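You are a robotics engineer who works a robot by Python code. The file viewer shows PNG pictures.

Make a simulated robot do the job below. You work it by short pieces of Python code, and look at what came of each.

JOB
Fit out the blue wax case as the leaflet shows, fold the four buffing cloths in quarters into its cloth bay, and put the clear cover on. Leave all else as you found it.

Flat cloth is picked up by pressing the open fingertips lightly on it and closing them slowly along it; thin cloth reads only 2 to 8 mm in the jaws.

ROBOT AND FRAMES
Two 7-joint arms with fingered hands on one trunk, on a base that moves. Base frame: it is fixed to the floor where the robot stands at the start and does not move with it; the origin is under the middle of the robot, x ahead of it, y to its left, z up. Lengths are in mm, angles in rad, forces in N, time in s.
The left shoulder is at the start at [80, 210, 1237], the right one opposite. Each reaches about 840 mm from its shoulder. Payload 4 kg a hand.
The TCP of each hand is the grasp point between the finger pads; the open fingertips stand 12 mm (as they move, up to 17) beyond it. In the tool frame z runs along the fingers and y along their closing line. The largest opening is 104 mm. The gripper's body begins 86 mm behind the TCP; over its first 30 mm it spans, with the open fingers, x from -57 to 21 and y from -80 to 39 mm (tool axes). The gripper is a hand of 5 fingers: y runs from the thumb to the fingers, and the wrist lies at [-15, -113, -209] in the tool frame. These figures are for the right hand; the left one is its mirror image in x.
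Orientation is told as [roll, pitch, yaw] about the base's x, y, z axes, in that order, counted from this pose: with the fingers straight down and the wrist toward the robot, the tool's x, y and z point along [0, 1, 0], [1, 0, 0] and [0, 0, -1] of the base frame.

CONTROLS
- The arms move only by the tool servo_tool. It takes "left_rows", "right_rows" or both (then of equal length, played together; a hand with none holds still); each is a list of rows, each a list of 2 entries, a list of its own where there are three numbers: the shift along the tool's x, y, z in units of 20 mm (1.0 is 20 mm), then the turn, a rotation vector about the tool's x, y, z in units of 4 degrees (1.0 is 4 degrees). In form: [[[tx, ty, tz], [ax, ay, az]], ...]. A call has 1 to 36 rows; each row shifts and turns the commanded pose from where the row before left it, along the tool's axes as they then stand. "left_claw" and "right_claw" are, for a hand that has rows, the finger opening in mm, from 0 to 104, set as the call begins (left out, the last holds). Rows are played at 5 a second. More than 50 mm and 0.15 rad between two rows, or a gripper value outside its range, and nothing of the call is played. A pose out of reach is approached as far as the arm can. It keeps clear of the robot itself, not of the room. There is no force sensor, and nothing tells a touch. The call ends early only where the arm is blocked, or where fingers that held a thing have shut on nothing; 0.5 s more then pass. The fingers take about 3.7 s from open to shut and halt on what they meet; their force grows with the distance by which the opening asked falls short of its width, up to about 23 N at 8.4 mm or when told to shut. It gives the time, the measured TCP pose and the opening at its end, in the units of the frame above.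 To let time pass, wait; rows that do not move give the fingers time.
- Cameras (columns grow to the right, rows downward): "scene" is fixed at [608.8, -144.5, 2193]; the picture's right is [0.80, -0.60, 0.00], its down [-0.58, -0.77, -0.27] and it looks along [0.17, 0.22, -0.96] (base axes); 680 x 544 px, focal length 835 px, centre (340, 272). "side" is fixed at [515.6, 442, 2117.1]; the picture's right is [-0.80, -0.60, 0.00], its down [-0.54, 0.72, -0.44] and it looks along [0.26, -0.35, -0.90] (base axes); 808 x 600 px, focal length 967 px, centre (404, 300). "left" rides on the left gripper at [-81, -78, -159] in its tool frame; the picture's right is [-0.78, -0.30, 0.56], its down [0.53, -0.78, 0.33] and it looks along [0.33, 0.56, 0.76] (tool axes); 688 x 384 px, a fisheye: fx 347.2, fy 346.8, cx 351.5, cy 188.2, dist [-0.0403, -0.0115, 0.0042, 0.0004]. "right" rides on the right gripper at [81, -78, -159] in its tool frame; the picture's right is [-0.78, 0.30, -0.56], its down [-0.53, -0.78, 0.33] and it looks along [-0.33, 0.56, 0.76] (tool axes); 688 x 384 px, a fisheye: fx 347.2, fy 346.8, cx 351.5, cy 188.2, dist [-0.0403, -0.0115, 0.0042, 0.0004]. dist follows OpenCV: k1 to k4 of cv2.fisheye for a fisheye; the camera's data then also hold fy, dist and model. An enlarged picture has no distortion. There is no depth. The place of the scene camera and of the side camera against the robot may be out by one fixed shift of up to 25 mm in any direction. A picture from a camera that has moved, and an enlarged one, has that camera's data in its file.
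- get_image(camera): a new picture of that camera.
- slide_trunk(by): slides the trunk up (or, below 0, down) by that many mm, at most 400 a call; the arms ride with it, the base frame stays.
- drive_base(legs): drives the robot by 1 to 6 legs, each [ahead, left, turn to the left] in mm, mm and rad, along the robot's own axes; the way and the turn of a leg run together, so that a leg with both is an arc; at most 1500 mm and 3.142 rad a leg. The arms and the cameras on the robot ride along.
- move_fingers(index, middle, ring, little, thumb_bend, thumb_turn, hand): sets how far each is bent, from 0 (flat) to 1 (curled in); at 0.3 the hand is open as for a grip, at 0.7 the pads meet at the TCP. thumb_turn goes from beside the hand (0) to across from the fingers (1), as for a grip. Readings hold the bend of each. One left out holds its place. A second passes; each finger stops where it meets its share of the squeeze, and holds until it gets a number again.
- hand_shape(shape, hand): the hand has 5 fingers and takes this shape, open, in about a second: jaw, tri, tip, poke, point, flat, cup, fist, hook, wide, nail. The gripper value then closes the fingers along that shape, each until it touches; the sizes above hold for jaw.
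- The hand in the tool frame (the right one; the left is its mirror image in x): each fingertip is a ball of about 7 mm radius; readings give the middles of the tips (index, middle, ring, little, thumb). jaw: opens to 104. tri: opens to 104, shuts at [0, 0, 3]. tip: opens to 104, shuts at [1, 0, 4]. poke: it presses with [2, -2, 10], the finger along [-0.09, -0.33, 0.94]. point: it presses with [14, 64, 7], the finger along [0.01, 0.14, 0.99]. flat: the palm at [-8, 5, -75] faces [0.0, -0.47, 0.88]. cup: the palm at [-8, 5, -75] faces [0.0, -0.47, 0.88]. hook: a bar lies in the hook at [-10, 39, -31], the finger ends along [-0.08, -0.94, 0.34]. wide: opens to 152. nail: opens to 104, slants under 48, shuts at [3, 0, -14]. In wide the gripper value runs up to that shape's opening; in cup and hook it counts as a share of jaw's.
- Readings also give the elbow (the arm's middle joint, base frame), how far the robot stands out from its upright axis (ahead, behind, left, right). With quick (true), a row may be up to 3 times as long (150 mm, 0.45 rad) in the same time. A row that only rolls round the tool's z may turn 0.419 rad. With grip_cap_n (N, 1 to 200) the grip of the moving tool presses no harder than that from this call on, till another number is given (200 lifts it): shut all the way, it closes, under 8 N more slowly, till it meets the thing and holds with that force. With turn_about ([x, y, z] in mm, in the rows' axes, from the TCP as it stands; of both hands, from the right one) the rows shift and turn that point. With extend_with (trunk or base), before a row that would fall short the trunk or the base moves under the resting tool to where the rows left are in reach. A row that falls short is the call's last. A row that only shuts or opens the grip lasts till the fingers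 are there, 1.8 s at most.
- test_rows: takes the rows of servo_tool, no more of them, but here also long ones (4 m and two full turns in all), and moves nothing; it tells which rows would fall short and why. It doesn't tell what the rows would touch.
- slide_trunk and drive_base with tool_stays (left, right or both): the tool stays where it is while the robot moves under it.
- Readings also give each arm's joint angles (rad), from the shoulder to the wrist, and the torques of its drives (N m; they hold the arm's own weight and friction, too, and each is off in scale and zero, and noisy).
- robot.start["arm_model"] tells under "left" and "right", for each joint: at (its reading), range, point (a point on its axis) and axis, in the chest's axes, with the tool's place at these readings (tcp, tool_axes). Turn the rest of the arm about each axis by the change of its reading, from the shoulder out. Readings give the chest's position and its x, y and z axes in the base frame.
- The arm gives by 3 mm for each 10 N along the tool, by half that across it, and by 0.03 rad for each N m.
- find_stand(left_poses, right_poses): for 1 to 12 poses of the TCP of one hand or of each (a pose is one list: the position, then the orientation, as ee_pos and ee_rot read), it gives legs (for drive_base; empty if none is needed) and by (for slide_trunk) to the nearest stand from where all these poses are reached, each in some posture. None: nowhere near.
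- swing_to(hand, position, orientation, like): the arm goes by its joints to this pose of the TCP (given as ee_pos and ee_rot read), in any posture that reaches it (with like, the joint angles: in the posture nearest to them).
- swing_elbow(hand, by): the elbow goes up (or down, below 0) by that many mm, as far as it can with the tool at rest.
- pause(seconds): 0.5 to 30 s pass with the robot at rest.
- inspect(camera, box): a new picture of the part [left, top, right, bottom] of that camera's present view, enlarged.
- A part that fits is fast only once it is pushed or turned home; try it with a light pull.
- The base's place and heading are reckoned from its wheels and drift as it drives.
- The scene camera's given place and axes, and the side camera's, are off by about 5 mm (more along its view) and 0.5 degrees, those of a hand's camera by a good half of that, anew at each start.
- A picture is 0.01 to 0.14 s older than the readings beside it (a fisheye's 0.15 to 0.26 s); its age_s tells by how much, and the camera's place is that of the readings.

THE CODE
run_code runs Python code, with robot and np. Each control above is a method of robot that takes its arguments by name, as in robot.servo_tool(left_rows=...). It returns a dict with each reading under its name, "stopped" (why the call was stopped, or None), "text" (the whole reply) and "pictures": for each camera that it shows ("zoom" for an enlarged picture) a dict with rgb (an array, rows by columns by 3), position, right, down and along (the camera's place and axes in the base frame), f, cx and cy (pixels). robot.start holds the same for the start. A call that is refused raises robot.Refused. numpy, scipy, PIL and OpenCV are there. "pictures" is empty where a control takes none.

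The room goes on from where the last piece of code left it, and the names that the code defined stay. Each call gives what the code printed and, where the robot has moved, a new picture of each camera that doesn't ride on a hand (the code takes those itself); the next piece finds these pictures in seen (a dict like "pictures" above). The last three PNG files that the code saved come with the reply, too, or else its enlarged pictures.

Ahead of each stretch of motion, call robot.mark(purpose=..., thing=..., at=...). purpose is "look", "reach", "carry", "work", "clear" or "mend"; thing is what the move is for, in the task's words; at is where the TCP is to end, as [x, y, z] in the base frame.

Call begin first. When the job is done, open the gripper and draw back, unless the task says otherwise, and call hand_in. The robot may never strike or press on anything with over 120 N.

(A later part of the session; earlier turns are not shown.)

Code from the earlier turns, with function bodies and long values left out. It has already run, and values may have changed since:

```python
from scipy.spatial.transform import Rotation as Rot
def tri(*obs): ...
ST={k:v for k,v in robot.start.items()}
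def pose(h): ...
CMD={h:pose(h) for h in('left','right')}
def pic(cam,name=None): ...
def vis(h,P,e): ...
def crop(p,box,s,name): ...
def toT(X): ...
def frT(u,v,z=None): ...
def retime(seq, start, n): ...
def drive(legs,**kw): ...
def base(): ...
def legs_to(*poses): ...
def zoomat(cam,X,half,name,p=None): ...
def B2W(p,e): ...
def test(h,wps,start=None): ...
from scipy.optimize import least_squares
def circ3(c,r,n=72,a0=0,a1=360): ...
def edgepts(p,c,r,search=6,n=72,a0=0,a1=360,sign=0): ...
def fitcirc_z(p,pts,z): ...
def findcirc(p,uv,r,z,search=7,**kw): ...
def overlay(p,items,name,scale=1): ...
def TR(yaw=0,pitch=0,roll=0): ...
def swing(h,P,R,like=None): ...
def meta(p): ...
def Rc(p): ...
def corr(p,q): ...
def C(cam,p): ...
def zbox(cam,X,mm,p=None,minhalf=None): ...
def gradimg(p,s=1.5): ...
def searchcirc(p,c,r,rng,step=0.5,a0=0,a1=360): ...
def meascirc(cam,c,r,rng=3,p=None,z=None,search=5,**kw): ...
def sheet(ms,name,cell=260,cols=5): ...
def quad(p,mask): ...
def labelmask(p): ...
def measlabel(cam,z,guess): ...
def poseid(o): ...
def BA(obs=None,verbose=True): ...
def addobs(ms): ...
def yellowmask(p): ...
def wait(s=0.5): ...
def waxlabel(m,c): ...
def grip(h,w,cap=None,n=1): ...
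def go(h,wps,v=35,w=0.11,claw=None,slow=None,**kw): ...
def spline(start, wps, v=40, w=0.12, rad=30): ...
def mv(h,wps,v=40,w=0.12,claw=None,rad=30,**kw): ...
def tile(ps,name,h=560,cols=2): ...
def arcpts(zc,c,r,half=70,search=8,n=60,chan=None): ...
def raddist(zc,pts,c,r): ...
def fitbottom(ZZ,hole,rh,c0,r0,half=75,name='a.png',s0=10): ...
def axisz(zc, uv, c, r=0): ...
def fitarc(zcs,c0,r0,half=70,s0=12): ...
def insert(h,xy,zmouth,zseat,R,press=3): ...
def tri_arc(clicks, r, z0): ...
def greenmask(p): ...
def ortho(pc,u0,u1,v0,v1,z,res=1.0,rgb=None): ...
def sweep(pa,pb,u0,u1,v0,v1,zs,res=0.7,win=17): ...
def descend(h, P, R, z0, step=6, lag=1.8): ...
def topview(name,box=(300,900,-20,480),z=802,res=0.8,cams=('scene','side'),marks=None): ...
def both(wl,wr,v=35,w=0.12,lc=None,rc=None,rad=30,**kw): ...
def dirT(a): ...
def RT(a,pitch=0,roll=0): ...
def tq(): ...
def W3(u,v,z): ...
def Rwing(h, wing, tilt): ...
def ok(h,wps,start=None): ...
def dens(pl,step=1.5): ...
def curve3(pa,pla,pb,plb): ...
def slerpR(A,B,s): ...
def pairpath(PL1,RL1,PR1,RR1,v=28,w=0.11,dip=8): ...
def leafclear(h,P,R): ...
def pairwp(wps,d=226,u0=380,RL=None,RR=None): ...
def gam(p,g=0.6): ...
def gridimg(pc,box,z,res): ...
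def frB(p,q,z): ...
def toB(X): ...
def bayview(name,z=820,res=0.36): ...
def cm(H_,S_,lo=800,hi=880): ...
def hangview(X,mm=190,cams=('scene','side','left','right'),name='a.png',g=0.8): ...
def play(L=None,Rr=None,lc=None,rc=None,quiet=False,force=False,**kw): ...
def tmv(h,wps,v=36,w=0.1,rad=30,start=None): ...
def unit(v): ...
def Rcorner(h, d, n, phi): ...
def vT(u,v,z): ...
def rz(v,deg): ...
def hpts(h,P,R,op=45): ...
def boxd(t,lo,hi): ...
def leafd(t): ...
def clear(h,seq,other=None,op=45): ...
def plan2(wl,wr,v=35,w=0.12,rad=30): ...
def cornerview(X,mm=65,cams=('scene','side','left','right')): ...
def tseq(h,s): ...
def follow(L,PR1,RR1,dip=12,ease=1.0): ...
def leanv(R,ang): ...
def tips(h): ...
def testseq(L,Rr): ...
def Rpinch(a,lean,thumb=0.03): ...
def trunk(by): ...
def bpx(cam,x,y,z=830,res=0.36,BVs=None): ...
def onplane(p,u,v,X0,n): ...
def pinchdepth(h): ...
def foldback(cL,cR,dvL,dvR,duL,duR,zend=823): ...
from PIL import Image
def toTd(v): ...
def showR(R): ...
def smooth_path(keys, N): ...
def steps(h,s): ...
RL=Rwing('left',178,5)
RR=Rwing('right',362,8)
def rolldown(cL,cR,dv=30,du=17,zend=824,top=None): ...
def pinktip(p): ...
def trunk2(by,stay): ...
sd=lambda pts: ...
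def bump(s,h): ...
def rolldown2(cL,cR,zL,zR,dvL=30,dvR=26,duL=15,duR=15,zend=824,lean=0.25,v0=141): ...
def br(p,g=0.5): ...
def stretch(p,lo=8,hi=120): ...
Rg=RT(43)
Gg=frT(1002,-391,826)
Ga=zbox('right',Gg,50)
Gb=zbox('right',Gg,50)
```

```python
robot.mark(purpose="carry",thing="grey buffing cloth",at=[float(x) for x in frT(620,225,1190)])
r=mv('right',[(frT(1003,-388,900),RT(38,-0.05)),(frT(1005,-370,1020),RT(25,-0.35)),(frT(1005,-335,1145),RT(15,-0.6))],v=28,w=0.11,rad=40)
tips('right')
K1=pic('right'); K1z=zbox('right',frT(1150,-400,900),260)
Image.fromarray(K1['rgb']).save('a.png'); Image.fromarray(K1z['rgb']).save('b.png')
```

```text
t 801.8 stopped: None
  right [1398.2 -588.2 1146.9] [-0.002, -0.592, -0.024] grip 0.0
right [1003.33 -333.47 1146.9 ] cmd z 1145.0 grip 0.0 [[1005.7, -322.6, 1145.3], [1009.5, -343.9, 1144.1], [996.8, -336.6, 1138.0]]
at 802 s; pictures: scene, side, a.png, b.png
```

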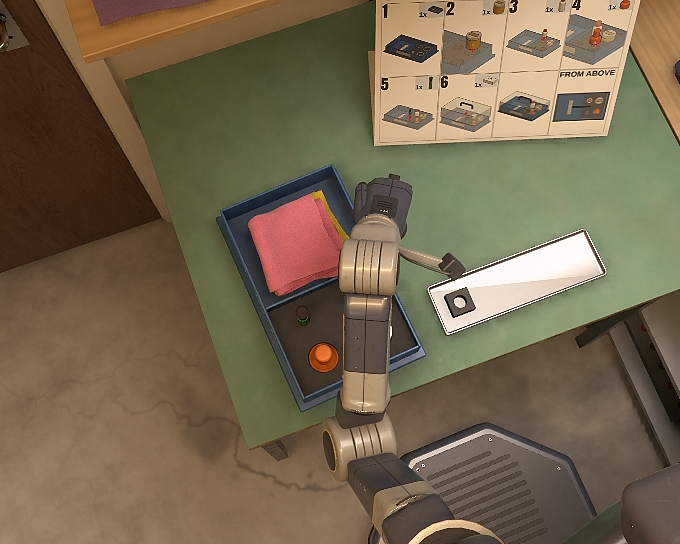

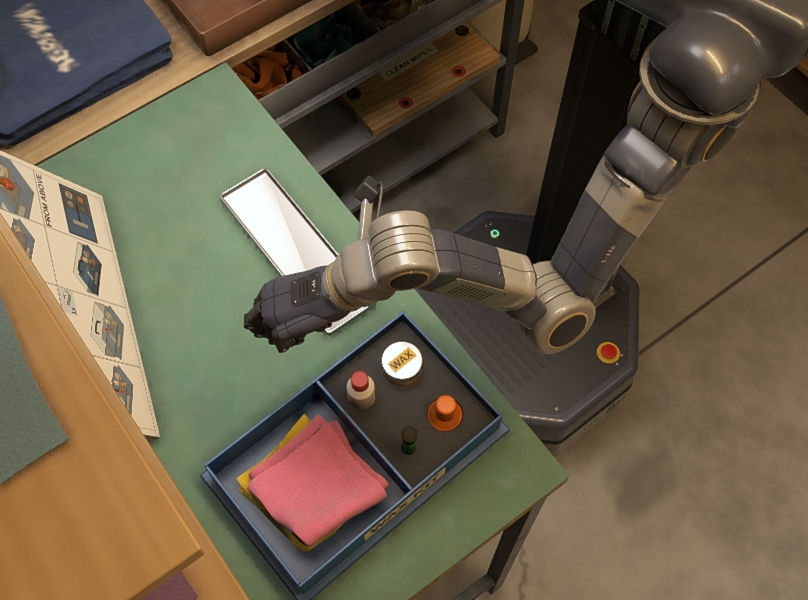

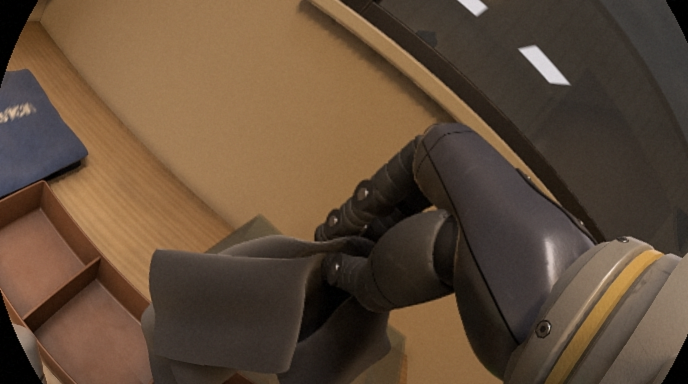

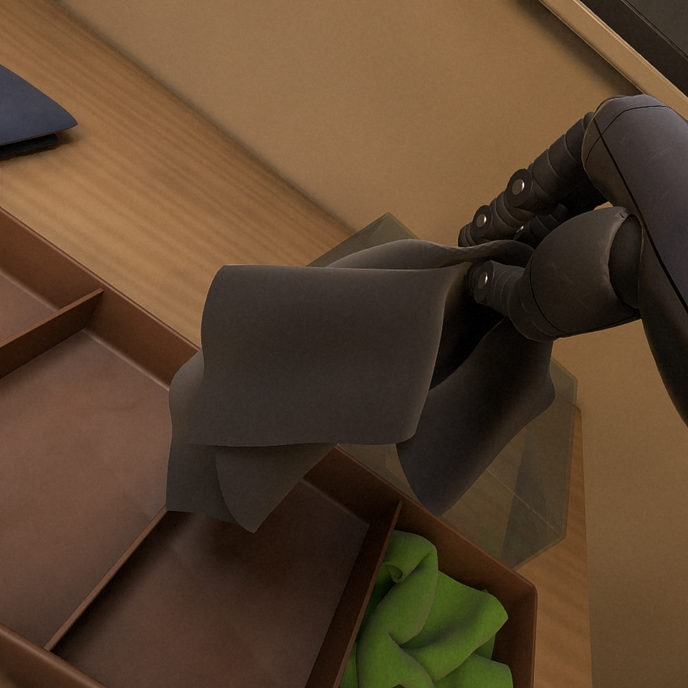

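```python
wps=[(frT(960,-60,1175),RT(28,-0.55)),(frT(750,150,1220),RT(55,-0.35)),(frT(610,225,1270),RT(80,-0.22))]
s=spline(CMD['right'],wps,v=34,w=0.11,rad=50); print(len(s),tseq('right',s),clear('right',s))
r=play(Rr=s)
wait(2.5)
HV,ims=hangview(frT(600,215,1130),170)
Image.fromarray(np.hstack([np.pad(ims[0],((0,56),(0,0),(0,0))),ims[1]])).save('a.png');Image.fromarray(np.hstack([ims[2],ims[3]])).save('b.png')
```

```text
23 ok {}
t 808.9 stopped: None
  right [1179.6   62.2 1270.3] [-0.002, -0.215, 1.107] grip 0.0
at 812 s; pictures: scene, side, a.png, b.png
```

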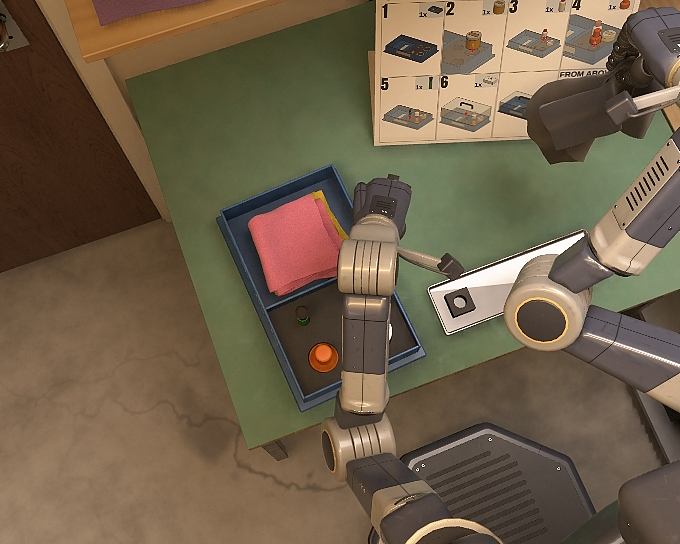

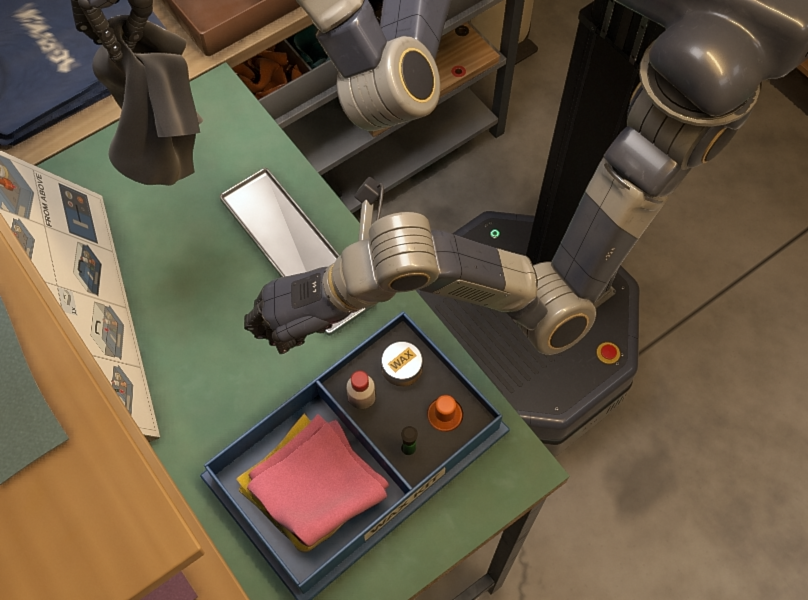

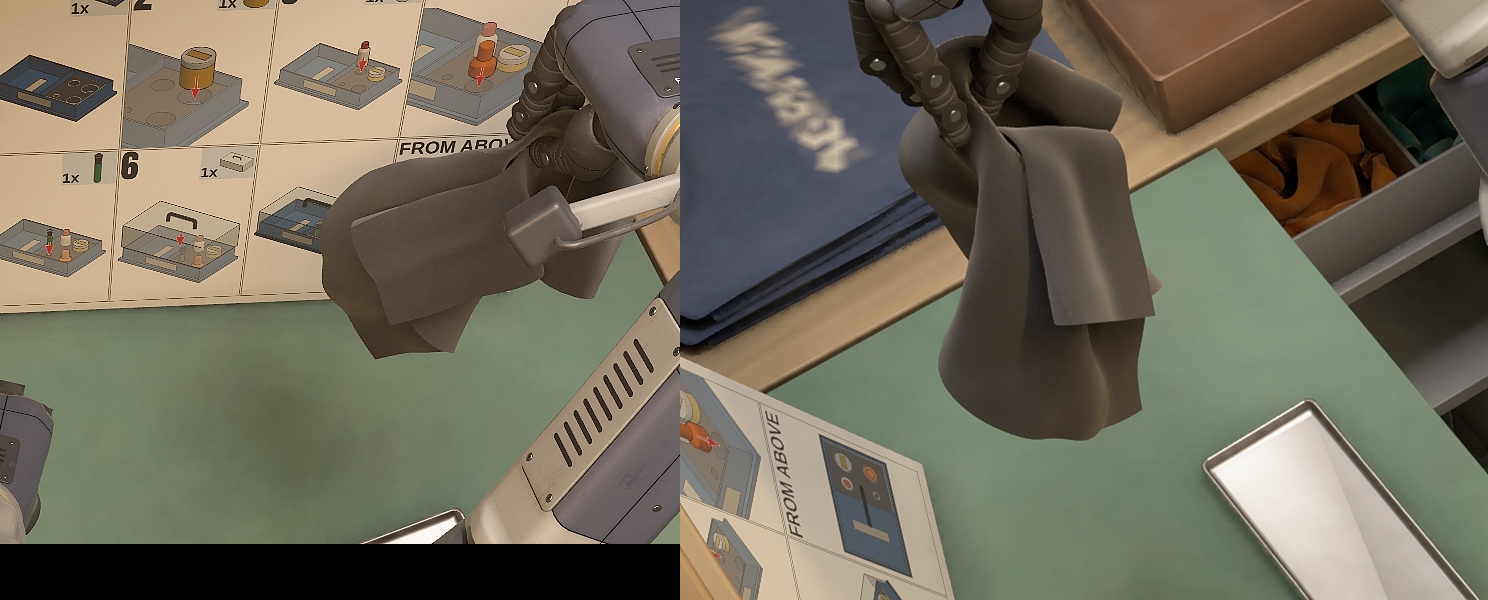

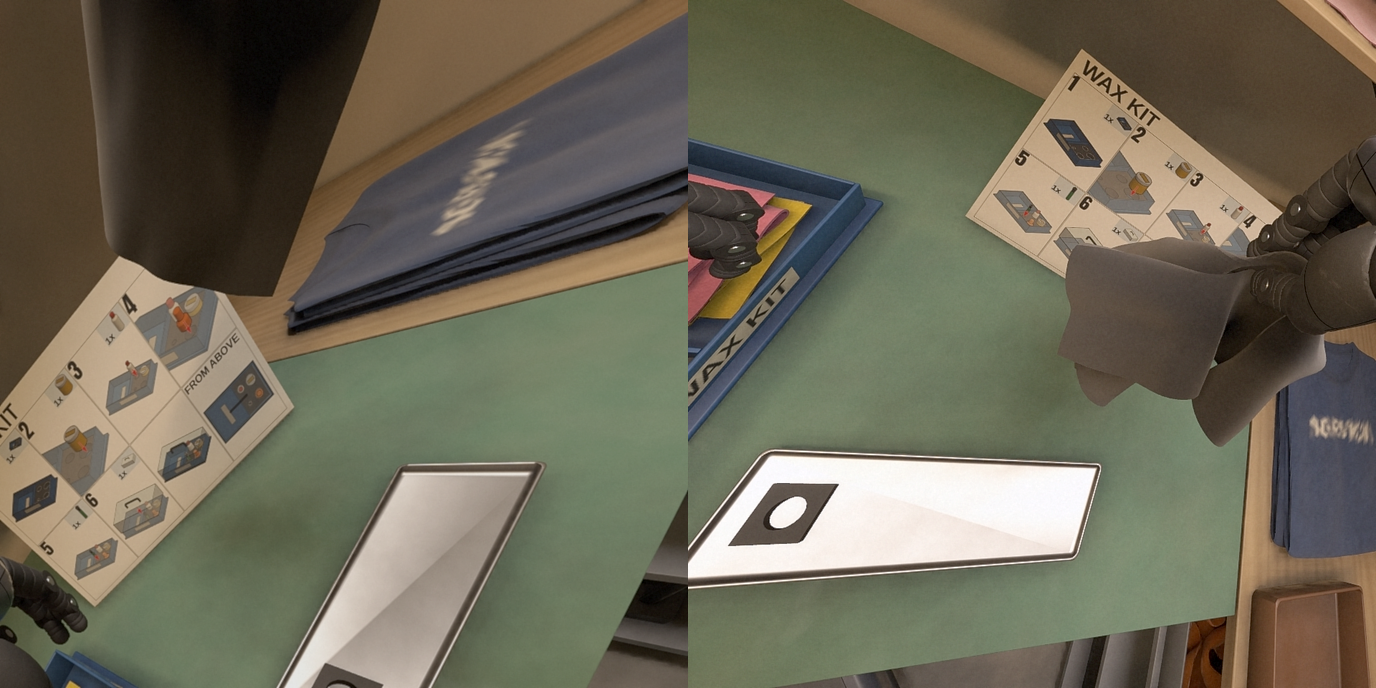

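```python
print(showR(RL),showR(RR))
```

```text
[[-1.0, 0.03, -0.09], [0.03, 1.0, 0.0], [0.09, -0.0, -1.0]] [[-0.99, -0.03, 0.14], [-0.03, 1.0, 0.0], [-0.14, -0.0, -0.99]]
at 812 s; pictures: none, as the robot has not moved
```

```python
HV,ims=hangview(frT(600,220,1150),170)
Image.fromarray(np.hstack([np.pad(ims[0],((0,600-ims[0].shape[0]),(0,0),(0,0))),ims[1]])).save('a.png')
Image.fromarray(np.hstack(ims[2:])).save('b.png')
print([i.shape for i in ims]); tips('right'); tips('left')
```

```text
[(544, 680, 3), (600, 808, 3), (688, 688, 3), (688, 688, 3)]
right [ 608.3   227.41 1270.2 ] cmd z 1270.0 grip 0.0 [[599.3, 233.3, 1266.8], [620.1, 225.2, 1266.7], [606.0, 217.9, 1264.8]]
left [ 316.83  213.53 1019.  ] cmd z 1020.0 grip 43.9 [[339.3, 234.4, 1017.5], [324.2, 243.2, 1018.7], [301.0, 188.6, 1012.5]]
at 812 s; pictures: a.png, b.png
```

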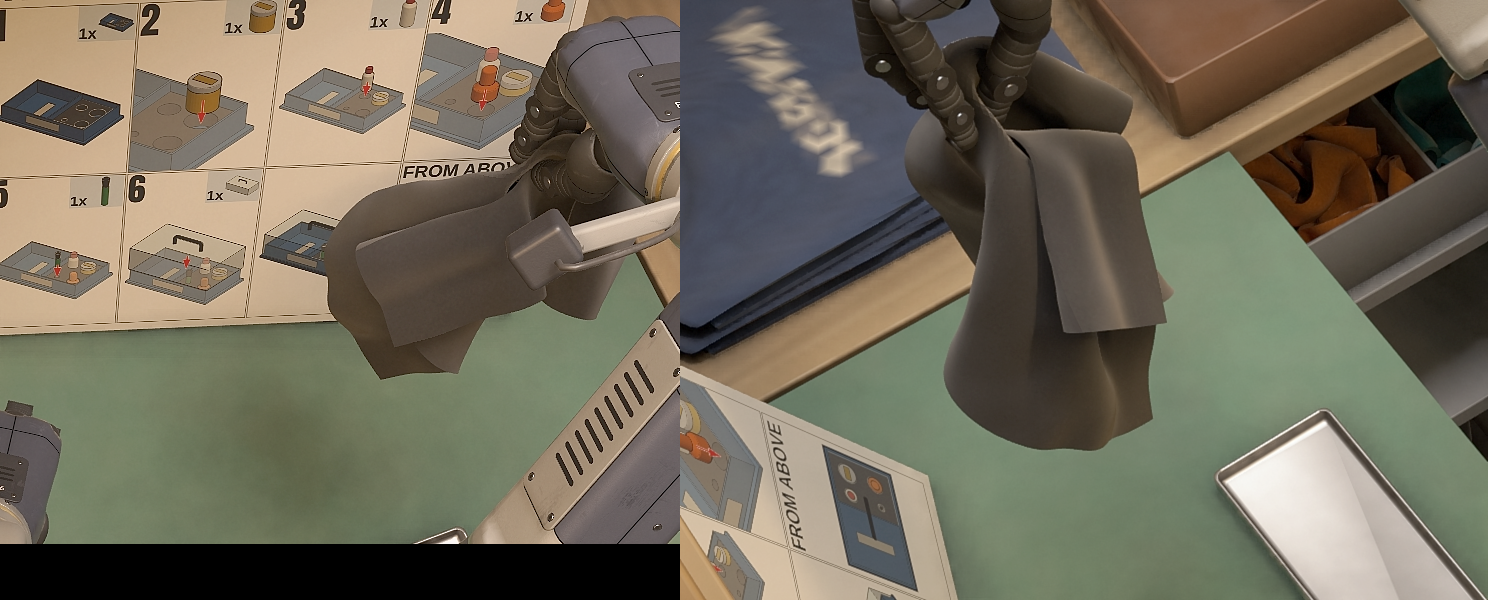

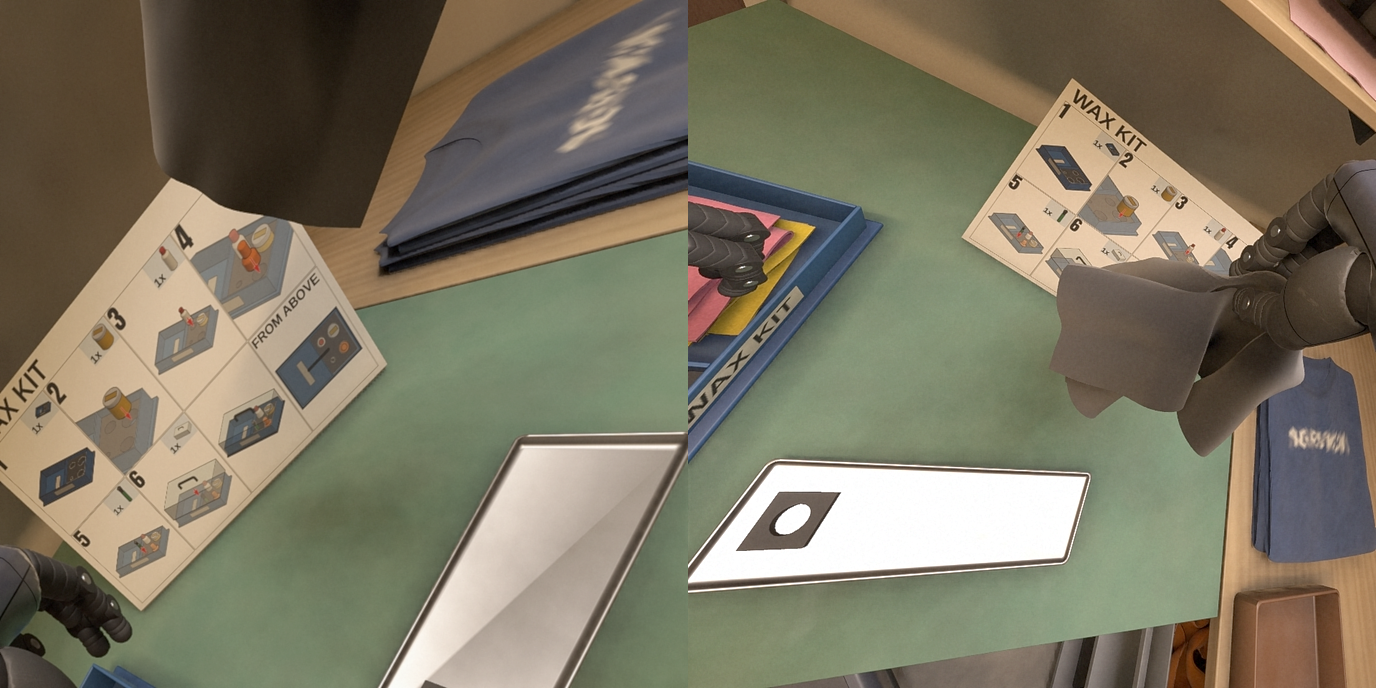

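```python
sc,si,le,ri=[HV[k] for k in('scene','side','left','right')]
def T3(*o):
    X,e=tri(*o); print(toT(X).round(1),e.round(1)); return X
T3((sc,381,379),(si,472,420),(le,360,228))
T3((sc,381,379),(si,472,420))
T3((sc,393,347),(si,486,322))
T3((sc,356,246),(si,383,332))
T3((sc,356,246),(si,383,332),(ri,1062-688,266))
T3((sc,393,347),(si,486,322),(ri,1050-688,367))
T3((sc,459,373),(si,492,292),(ri,1088-688,418))
T3((sc,459,373),(ri,1088-688,418))
T3((sc,592,320),(ri,1205-688,456))
T3((sc,592,320),(si,452,100),(ri,1205-688,456))
Z=cornerview(frT(575,215,1110),110)
```

```text
[ 559.4  204.3 1058.5] [0.  0.5 0.5]
[ 559.8  204.6 1057.5] [0.1 0.1]
[ 532.3  188.6 1161.7] [0.6 0.6]
[ 521.5  239.  1205. ] [2.6 2.6]
[ 517.8  236.8 1207.4] [0.4 5.5 5.5]
[ 533.1  189.  1160.8] [1.  0.5 0.9]
[ 572.6  169.8 1129.6] [2.4 1.4 1.1]
[ 569.9  167.9 1139.9] [1.1 1.1]
[ 618.7  148.3 1215. ] [0.3 0.3]
[ 616.8  147.4 1216.9] [0.5 1.7 1.2]
at 812 s; pictures: a.png, b.png
```

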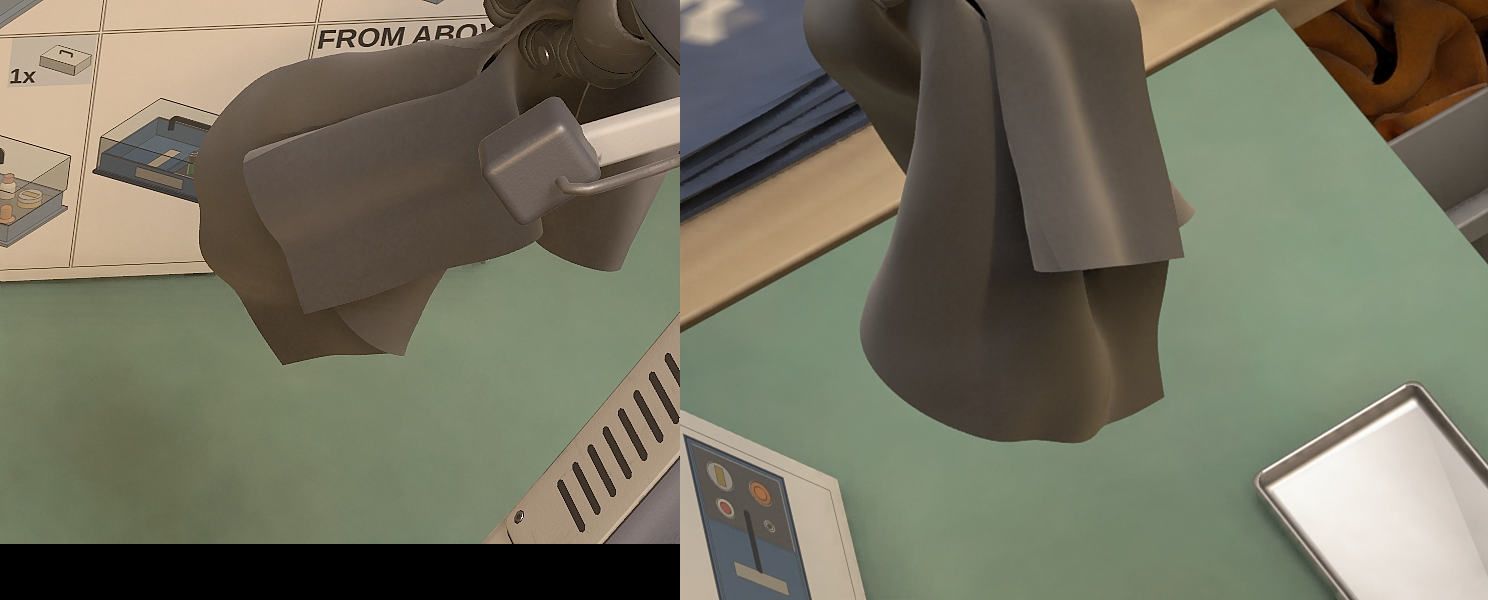

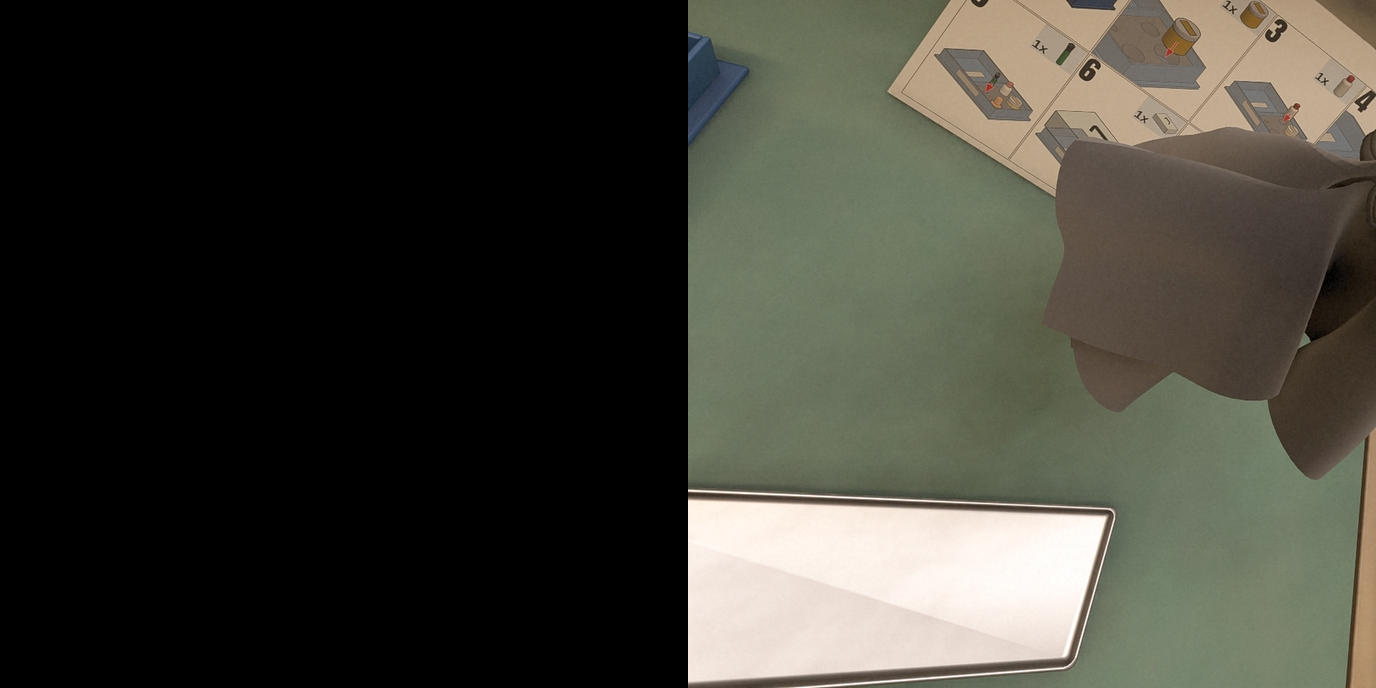

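```python
sc,si,ri=Z['scene'],Z['side'],Z['right']
F=T3((sc,304,313),(si,504,258),(ri,355,322))
K=T3((sc,283,365),(si,484,396))
def c3(a,pa,b,pb):
    o=curve3(a,pa,b,pb)
    print([(x.round(0).tolist(),round(e,1)) for x,e in o]); return [x for x,e in o]
print('F e1'); f1=c3(sc,[(297,293),(289,268),(283,246),(262,215),(249,185)],si,[(504,258),(470,262),(440,265),(400,270),(357,271)])
c3(sc,[(297,293),(289,268),(283,246),(262,215),(249,185)],ri,[(355,322),(365,285),(376,250),(369,215),(371,175),(388,141)])
print('F e2'); f2=c3(sc,[(335,306),(370,297),(405,284),(440,269),(490,260)],si,[(504,258),(495,220),(486,180),(476,130),(466,70),(455,0)])
c3(sc,[(335,306),(370,297),(405,284),(440,269),(490,260)],ri,[(355,322),(385,338),(420,349),(460,360),(486,372),(520,389),(560,400),(590,395)])
print('K e1'); k1=c3(sc,[(268,342),(250,313),(233,286),(212,270)],si,[(484,396),(455,412),(425,425),(412,438),(395,443),(350,440),(310,440)])
print('K e2'); k2=c3(sc,[(305,361),(330,356),(355,354),(380,353)],si,[(484,396),(481,365),(478,330),(481,300),(488,262)])
print(ST['left_joint angles'])
```

```text
[ 533.3  188.9 1160.3] [0.2 0.3 0.6]
[ 559.1  203.8 1059.1] [0.1 0.1]
F e1
[([531.0, 195.0, 1166.0], np.float64(0.2)), ([530.0, 203.0, 1173.0], np.float64(0.1)), ([529.0, 210.0, 1178.0], np.float64(0.1)), ([520.0, 218.0, 1194.0], np.float64(0.0)), ([517.0, 227.0, 1203.0], np.float64(0.0))]
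[([532.0, 196.0, 1164.0], np.float64(0.0)), ([530.0, 203.0, 1172.0], np.float64(0.1)), ([528.0, 209.0, 1180.0], np.float64(0.1)), ([520.0, 218.0, 1194.0], np.float64(0.2)), ([517.0, 227.0, 1203.0], np.float64(0.1))]
F e2
[([542.0, 185.0, 1167.0], np.float64(0.0)), ([551.0, 181.0, 1177.0], np.float64(0.0)), ([559.0, 177.0, 1191.0], np.float64(0.2)), ([565.0, 173.0, 1206.0], np.float64(0.1)), ([578.0, 166.0, 1218.0], np.float64(0.1))]
[([542.0, 185.0, 1167.0], np.float64(0.1)), ([553.0, 183.0, 1172.0], np.float64(0.0)), ([563.0, 179.0, 1183.0], np.float64(0.1)), ([566.0, 173.0, 1206.0], np.float64(0.1)), ([581.0, 168.0, 1213.0], np.float64(0.1))]
K e1
[([555.0, 213.0, 1066.0], np.float64(0.0)), ([549.0, 224.0, 1075.0], np.float64(0.0)), ([547.0, 236.0, 1077.0], np.float64(0.1)), ([535.0, 239.0, 1095.0], np.float64(0.0))]
K e2
[([565.0, 200.0, 1066.0], np.float64(0.1)), ([571.0, 195.0, 1077.0], np.float64(0.1)), ([575.0, 189.0, 1090.0], np.float64(0.1)), ([578.0, 182.0, 1103.0], np.float64(1.0))]
[0.091, 0.726, -0.323, 1.714, -2.691, 1.651, 3.004]
at 812 s; pictures: none, as the robot has not moved
```

```python
hem=c3(sc,[(268,342),(250,313),(233,286),(212,270),(201,250),(198,215),(197,180),(205,140),(228,97),(270,68)],si,[(484,396),(455,412),(425,425),(412,438),(395,443),(350,441),(310,440),(270,430),(230,410),(195,378),(181,335),(187,305)])
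apex=np.array([600,228,1262.])
body=np.array([frT(*(apex+(np.array(h_)-apex)*s)) for h_ in hem+[toT(K)]+k2 for s in np.linspace(0.2,1,25)])
def corner(X,p1,p2):
    e1=unit(frT(*p1)-X); e2=unit(frT(*p2)-X); d=unit(e1+e2); n=unit(np.cross(e1,e2)); 
    if n@W3(1,1,0)<0: n=-n
    print('d',toTd(d).round(2),'n',toTd(n).round(2),'ang',np.degrees(np.arccos(e1@e2)).round(0)); return d,n
dF,nF=corner(F,(529,209,1179),(552,182,1175)); dK,nK=corner(K,(549,224,1075),(571,195,1077))
for nm,X,d,n in(('F',F,dF,nF),('K',K,dK,nK)):
  for phi in(35,45,57):
    R=Rcorner('left',d,n,phi); P=X+22*d
    H,r=hpts('left',P,R,34); D=np.linalg.norm(H[:,None]-body[None],axis=2).min(1)-r
    pre=P-60*R[:,2]
    print(nm,phi,'wrist',toT(H[17]).round(0),'body',D[:10].round(0),tmv('left',[(pre,R),(P,R)]),clear('left',[(pre,R),(P,R)],[CMD['right']]))
```

```text
[([555.0, 213.0, 1066.0], np.float64(0.0)), ([549.0, 224.0, 1075.0], np.float64(0.0)), ([547.0, 236.0, 1077.0], np.float64(0.1)), ([535.0, 239.0, 1095.0], np.float64(0.0)), ([531.0, 246.0, 1101.0], np.float64(0.1)), ([533.0, 257.0, 1110.0], np.float64(0.1)), ([535.0, 268.0, 1118.0], np.float64(0.1)), ([542.0, 280.0, 1125.0], np.float64(0.2)), ([554.0, 290.0, 1134.0], np.float64(0.1)), ([571.0, 293.0, 1141.0], np.float64(0.0))]
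d [0.41 0.3  0.86] n [ 0.62  0.6  -0.5 ] ang 85.0
d [0.1  0.25 0.96] n [ 0.78  0.58 -0.24] ang 91.0
F 35 wrist [ 327.  153. 1087.] body [11. 14. 57.  2.  9.  5.  7. 22. 16. 72.] left hand would fall short: row 8, 9, 10, 11, 12, 13, 14, 15, 16, 17, 18, 19, 20, 21, 22, 23, 24, 25, 26 (row 8: joint 5, 7 at its end (1 is at the shoulder); short by 11.0 mm and 0.105 rad; another p {'parts': 88, 'hand': 85}
F 45 wrist [ 316.  181. 1108.] body [12. 15. 57.  1.  6.  8.  6. 23. 11. 71.] left hand would fall short: row 7, 8, 9, 10, 11, 12, 13, 14, 15, 16, 17, 18, 19, 20, 21, 22, 23, 24 (row 7: joint 5, 7 at its end (1 is at the shoulder); short by 6.0 mm and 0.052 rad; another posture {'parts': 114, 'hand': 84}
F 57 wrist [ 309.  213. 1137.] body [12. 15. 57.  0.  3. 10.  5. 17.  9. 70.] left hand would fall short: row 7, 8, 9, 10, 11, 12, 13, 14, 15, 16, 17, 18, 19, 20, 21, 22 (row 7: joint 5, 7 at its end (1 is at the shoulder); short by 10.0 mm and 0.087 rad; another posture of the {'hand': 83}
K 35 wrist [388. 182. 919.] body [16. 16. 16. 29. 29. 48. 46. 53. 50. 26.] left hand would fall short: row 14, 15, 16, 17, 18, 19, 20, 21, 22, 23, 24, 25, 26, 28, 29, 30 (row 14: joint 5, 7 at its end (1 is at the shoulder); short by 5.0 mm and 0.052 rad; another posture of  {'table': 9, 'tray': 8, 'case': 2, 'parts': 19}
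K 45 wrist [372. 211. 936.] body [16. 16. 16. 27. 30. 44. 48. 53. 51. 26.] left hand would fall short: row 14, 15, 16, 17, 18, 19, 20, 21, 22, 23, 24, 26, 27, 28 (row 14: joint 5, 7 at its end (1 is at the shoulder); short by 5.0 mm and 0.052 rad; another posture of the arm  {'table': 31, 'tray': 53, 'case': -6, 'parts': 11}
K 57 wrist [357. 242. 963.] body [17. 16. 16. 24. 30. 40. 47. 55. 53. 26.] left hand would fall short: row 14, 15, 16, 17, 18, 19, 20, 21, 22, 24, 25, 26 (row 14: joint 5, 7 at its end (1 is at the shoulder); short by 5.0 mm and 0.052 rad; another posture of the arm reaches  {'table': 66, 'tray': 110, 'case': 11, 'parts': 33}
at 812 s; pictures: scene, side
```

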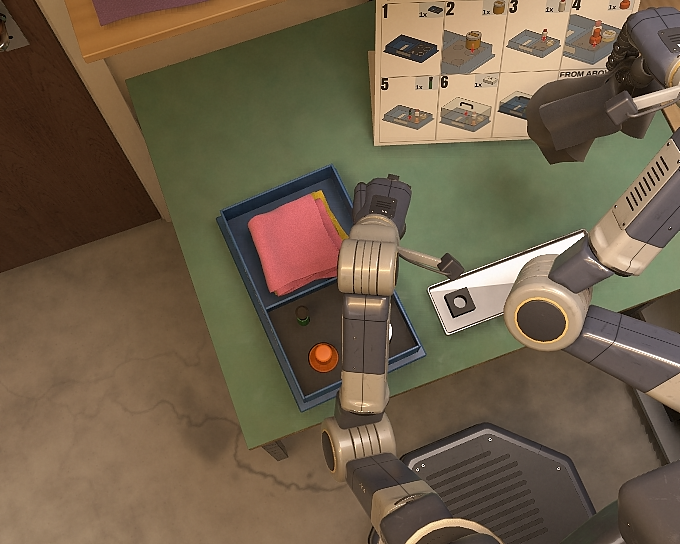

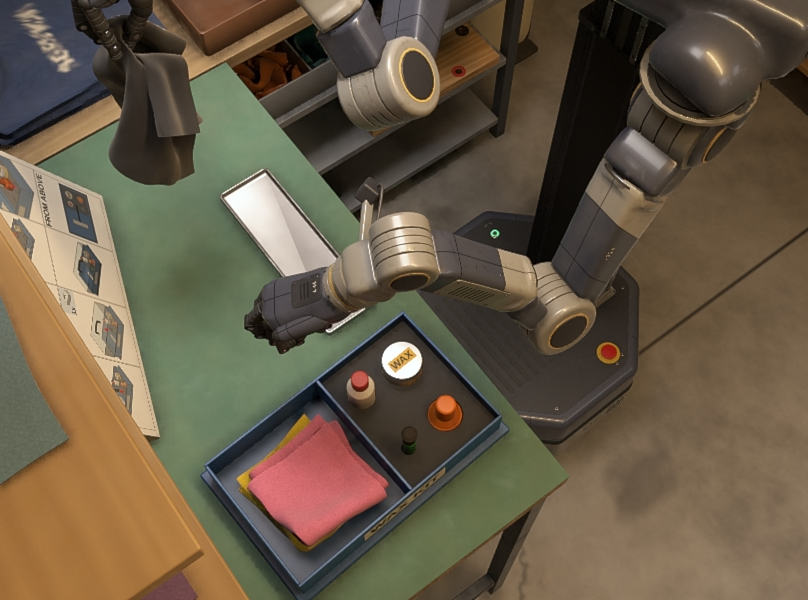

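```python
import types
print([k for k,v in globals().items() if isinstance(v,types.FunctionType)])
am=robot.start['arm_model']['left']; print(am if len(str(am))<2500 else str(am)[:2500])
print([k for k in ST.keys()])
print(ST['chest position'], [ (k,ST[k]) for k in ST if 'chest' in k])
```

```text
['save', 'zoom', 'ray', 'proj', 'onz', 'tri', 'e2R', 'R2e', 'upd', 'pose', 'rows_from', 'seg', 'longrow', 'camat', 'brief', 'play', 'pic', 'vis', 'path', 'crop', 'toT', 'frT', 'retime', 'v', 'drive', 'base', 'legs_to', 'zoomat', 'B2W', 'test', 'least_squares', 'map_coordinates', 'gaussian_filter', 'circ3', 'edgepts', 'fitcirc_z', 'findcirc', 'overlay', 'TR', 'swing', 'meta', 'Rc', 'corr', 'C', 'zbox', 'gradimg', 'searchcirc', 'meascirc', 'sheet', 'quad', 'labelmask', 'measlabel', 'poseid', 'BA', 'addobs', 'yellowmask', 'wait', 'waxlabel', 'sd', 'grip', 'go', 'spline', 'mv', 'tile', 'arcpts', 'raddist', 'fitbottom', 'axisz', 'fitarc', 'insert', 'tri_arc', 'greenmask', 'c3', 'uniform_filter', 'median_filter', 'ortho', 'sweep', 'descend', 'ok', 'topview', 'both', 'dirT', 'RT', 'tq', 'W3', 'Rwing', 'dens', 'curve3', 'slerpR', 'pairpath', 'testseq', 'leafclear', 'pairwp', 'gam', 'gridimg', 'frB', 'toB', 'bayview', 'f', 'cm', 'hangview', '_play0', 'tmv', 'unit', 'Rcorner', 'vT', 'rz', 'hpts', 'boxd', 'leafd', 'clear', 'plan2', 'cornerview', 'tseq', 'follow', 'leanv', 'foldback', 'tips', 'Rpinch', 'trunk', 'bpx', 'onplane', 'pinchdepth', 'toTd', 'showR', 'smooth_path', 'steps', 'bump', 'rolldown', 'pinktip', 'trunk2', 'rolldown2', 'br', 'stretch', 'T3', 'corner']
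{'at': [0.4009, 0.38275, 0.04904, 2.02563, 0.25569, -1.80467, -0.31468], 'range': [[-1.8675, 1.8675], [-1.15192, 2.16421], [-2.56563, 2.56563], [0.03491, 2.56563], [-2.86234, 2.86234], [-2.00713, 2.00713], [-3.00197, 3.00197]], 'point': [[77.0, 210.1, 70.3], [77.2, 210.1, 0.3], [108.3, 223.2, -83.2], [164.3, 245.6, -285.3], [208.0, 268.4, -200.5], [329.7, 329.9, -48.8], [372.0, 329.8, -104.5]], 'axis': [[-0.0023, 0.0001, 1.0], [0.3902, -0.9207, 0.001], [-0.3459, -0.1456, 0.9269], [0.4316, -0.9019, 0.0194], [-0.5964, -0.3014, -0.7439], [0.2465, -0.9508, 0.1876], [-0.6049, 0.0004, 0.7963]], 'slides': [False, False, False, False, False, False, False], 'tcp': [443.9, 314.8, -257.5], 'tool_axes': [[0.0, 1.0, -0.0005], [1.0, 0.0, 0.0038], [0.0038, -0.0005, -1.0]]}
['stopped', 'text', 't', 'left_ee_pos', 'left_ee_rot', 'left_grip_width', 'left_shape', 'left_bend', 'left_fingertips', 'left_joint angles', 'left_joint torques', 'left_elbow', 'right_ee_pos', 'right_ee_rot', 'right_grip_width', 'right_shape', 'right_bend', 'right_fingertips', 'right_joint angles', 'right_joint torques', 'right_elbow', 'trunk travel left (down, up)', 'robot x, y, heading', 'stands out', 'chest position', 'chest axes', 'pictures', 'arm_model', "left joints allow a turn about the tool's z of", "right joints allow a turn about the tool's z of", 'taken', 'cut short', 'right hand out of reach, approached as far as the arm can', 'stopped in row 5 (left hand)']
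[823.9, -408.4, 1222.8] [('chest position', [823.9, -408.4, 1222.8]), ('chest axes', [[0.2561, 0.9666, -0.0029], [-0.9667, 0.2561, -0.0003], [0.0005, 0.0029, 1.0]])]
at 812 s; pictures: none, as the robot has not moved
```

```python
def fk(h,q,full=False):
    am=robot.start['arm_model'][h]; pts=np.array(am['point'],float); ax=np.array(am['axis'],float); at=np.array(am['at'])
    Rm=np.eye(3); t=np.zeros(3); J=[]
    for i in range(7):
        J.append(Rm@pts[i]+t)
        Ri=Rot.from_rotvec(unit(ax[i])*(q[i]-at[i])).as_matrix(); ti=pts[i]-Ri@pts[i]
        t=Rm@ti+t; Rm=Rm@Ri
    Cx=np.array(ST['chest axes'],float).T; c0=np.array(ST['chest position'],float)
    P=c0+Cx@(Rm@np.array(am['tcp'])+t); R=Cx@Rm@np.array(am['tool_axes'],float).T
    return (P,R,[c0+Cx@j for j in J]) if full else (P,R)
def ik(h,P,R,q0,wq=0.5):
    rg=np.array(robot.start['arm_model'][h]['range'])
    def res(q):
        p,r=fk(h,q); return np.r_[p-P,300*Rot.from_matrix(r.T@R).as_rotvec(),wq*(q-np.array(q0))]
    s=least_squares(res,np.clip(q0,rg[:,0]+.01,rg[:,1]-.01),bounds=(rg[:,0],rg[:,1])); return s.x,np.abs(s.fun[:6]).max()
qL=np.array(ST['left_joint angles']); p_,r_=fk('left',qL); print(toT(p_),toT(pose('left')[0]),showR(r_),showR(pose('left')[1]))
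RF=Rcorner('left',dF,nF,48); PF=F+22*dF; preF=PF-85*RF[:,2]
for q0 in ([-0.11,0.92,-1.54,0.87,0.96,0.86,2.03],[0.09,0.73,-0.32,1.7,0.45,-1.65,-0.14],qL,[0.09,0.73,-0.32,1.7,-0.5,1.2,2.5]):
    q,e=ik('left',preF,RF,q0); q2,e2=ik('left',PF,RF,q); print(q.round(2),round(e,1),q2.round(2),round(e2,1),'elbow',toT(fk('left',q,True)[2][3]).round())
    for s in np.linspace(0,1,6)[1:-1]:
        p_,r_=fk('left',qL+(q-qL)*s); H,r=hpts('left',p_,r_); print('   ',toT(p_).round(),clear('left',[(p_,r_)]),(np.linalg.norm(H[:,None]-body[None],axis=2).min(1)-r).min().round())
```

```text
[ 316.58  211.21 1021.03] [ 316.83  213.53 1019.  ] [[-0.85, 0.53, -0.0], [0.53, 0.84, 0.1], [0.05, 0.09, -0.99]] [[-0.85, 0.53, -0.0], [0.53, 0.84, 0.1], [0.05, 0.08, -1.0]]
[ 0.15  1.71 -2.57  1.13  1.34  1.2   3.  ] 13.5 [ 0.02  1.85 -2.57  1.22  1.48  1.11  3.  ] 4.4 elbow [ 125.   34. 1281.]
    [ 484.   67. 1034.] {} 81.0
    [ 500.  -83. 1055.] {} 135.0
    [ 498. -113. 1110.] {} 124.0
    [ 528.   -0. 1134.] {'parts': 114} 90.0
[-0.28  0.75  0.25  1.04  1.5  -1.43  1.  ] 0.0 [-0.42  0.75  0.21  1.2   1.44 -1.28  1.16] 0.0 elbow [242. -71. 990.]
    [ 450.  223. 1178.] {} 88.0
    [ 366.  290. 1322.] {'shelf': 89} 210.0
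    [ 273.  408. 1226.] {'shelf': 52} 256.0
    [ 384.  390. 1076.] {} 166.0
[-0.27  1.08  1.78  0.03 -2.86  1.52  3.  ] 131.9 [-0.43  1.15  1.9   0.03 -2.86  1.4   3.  ] 132.0 elbow [ 271.    1. 1086.]
    [247. 269. 992.] {'case': 115, 'parts': 90} 267.0
    [233. 289. 942.] {'table': 117, 'case': 58, 'parts': 72} 321.0
    [293. 288. 910.] {'table': 67, 'case': 8, 'parts': 58} 294.0
    [404. 276. 940.] {'table': 62, 'case': 16, 'parts': 21, 'leaf': 114} 191.0
[ 0.15  1.71 -2.57  1.13  1.34  1.2   3.  ] 13.5 [ 0.02  1.85 -2.57  1.22  1.48  1.11  3.  ] 4.4 elbow [ 125.   34. 1281.]
    [ 484.   67. 1034.] {} 81.0
    [ 500.  -83. 1055.] {} 135.0
    [ 498. -113. 1110.] {} 124.0
    [ 528.   -0. 1134.] {'parts': 114} 90.0
at 812 s; pictures: none, as the robot has not moved
```

```python
robot.mark(purpose='reach',thing='corner of the grey buffing cloth',at=[float(x) for x in PF])
print(toT(preF),toT(PF))
try:
    swing('left',preF,RF,like=[-0.28,0.75,0.25,1.04,1.5,-1.43,1.0])
    wait(0.5)
    Z=cornerview(F+10*dF,70)
except robot.Refused as e: print(e)
```

```text
[ 476.72  225.11 1133.91] [ 542.27  195.55 1179.24]
it found no way there; nothing moved
at 812 s; pictures: scene, side
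```

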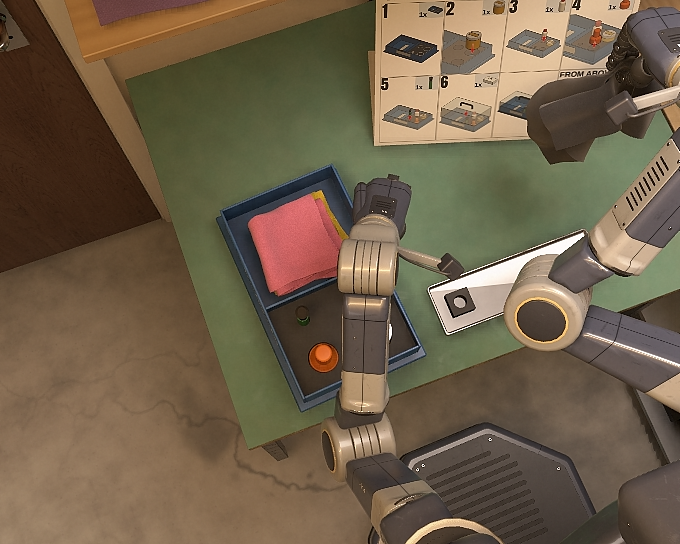

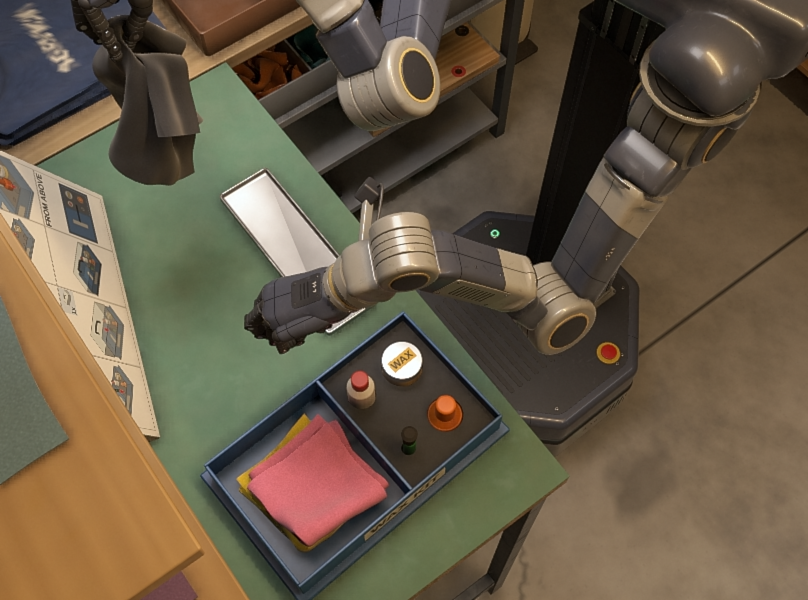

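```python
from scipy.optimize import minimize
qE=ik('left',preF,RF,[-0.28,0.75,0.25,1.04,1.5,-1.43,1.0])[0]
def segd(X,A,B):
    t=np.clip((X-A)@(B-A)/max((B-A)@(B-A),1e-6),0,1); return np.linalg.norm(X-A-t*(B-A))
def jpath(h,qa,qb,n=9): return [fk(h,qa+(qb-qa)*s) for s in np.linspace(0,1,n)]
def cost(qm,verbose=False):
    c=0
    for qa,qb in((qL,qm),(qm,qE)):
        S=jpath('left',qa,qb); Ps=np.array([p for p,_ in S]); L=np.linalg.norm(np.diff(Ps,axis=0),axis=1).sum()
        dev=max(segd(p,Ps[0],Ps[-1]) for p in Ps); sink=min(Ps[0,2],Ps[-1,2])-Ps[:,2].min()
        lowest=min((hpts('left',p,r)[0][:,2]-hpts('left',p,r)[1]).min() for p,r in S)
        c+=L+40*np.linalg.norm(qb-qa)+5*max(0,dev-140)+10*max(0,sink-25)+10*max(0,950-lowest)
        if verbose: print(L.round(),round(dev),round(sink),round(lowest),[toT(p).round().tolist() for p in Ps[::2]])
    return c
rg=np.array(robot.start['arm_model']['left']['range'])
best=None
for x0 in ([0,0.3,0,1.3,-0.6,0,2.0],[-0.1,0.2,0.1,1.4,-1.8,0.2,2.6],[-0.2,0.3,0.2,1.3,0.6,-0.3,1.3]):
    s=minimize(cost,x0,method='Powell',bounds=list(map(tuple,rg*0.95)),options=dict(maxfev=700))
    print(s.fun.round(),s.x.round(2)); cost(s.x,True)
    if best is None or s.fun<best.fun: best=s
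```

```text
1292.0 [-0.58  1.04  0.07  1.28 -0.58 -0.03  1.62]
579.0 105 0 1007 [[317.0, 211.0, 1021.0], [472.0, 213.0, 1142.0], [536.0, 191.0, 1306.0], [517.0, 217.0, 1422.0], [520.0, 287.0, 1426.0]]
481.0 140 25 1014 [[520.0, 287.0, 1426.0], [490.0, 374.0, 1291.0], [499.0, 373.0, 1163.0], [512.0, 308.0, 1109.0], [477.0, 225.0, 1134.0]]
1233.0 [-1.18  1.15  1.29  1.43 -1.8   0.41  1.49]
481.0 94 0 1007 [[317.0, 211.0, 1021.0], [412.0, 256.0, 1157.0], [450.0, 272.0, 1292.0], [432.0, 299.0, 1346.0], [437.0, 334.0, 1259.0]]
468.0 140 25 1014 [[437.0, 334.0, 1259.0], [351.0, 390.0, 1239.0], [387.0, 418.0, 1158.0], [473.0, 356.0, 1109.0], [477.0, 225.0, 1134.0]]
1140.0 [-0.28  0.92 -0.31  1.32  0.09 -0.33  1.3 ]
611.0 136 0 1007 [[317.0, 211.0, 1021.0], [482.0, 195.0, 1145.0], [519.0, 183.0, 1307.0], [489.0, 257.0, 1369.0], [533.0, 322.0, 1288.0]]
298.0 94 25 1014 [[533.0, 322.0, 1288.0], [513.0, 351.0, 1193.0], [513.0, 329.0, 1126.0], [510.0, 279.0, 1109.0], [477.0, 225.0, 1134.0]]
at 812 s; pictures: none, as the robot has not moved
```

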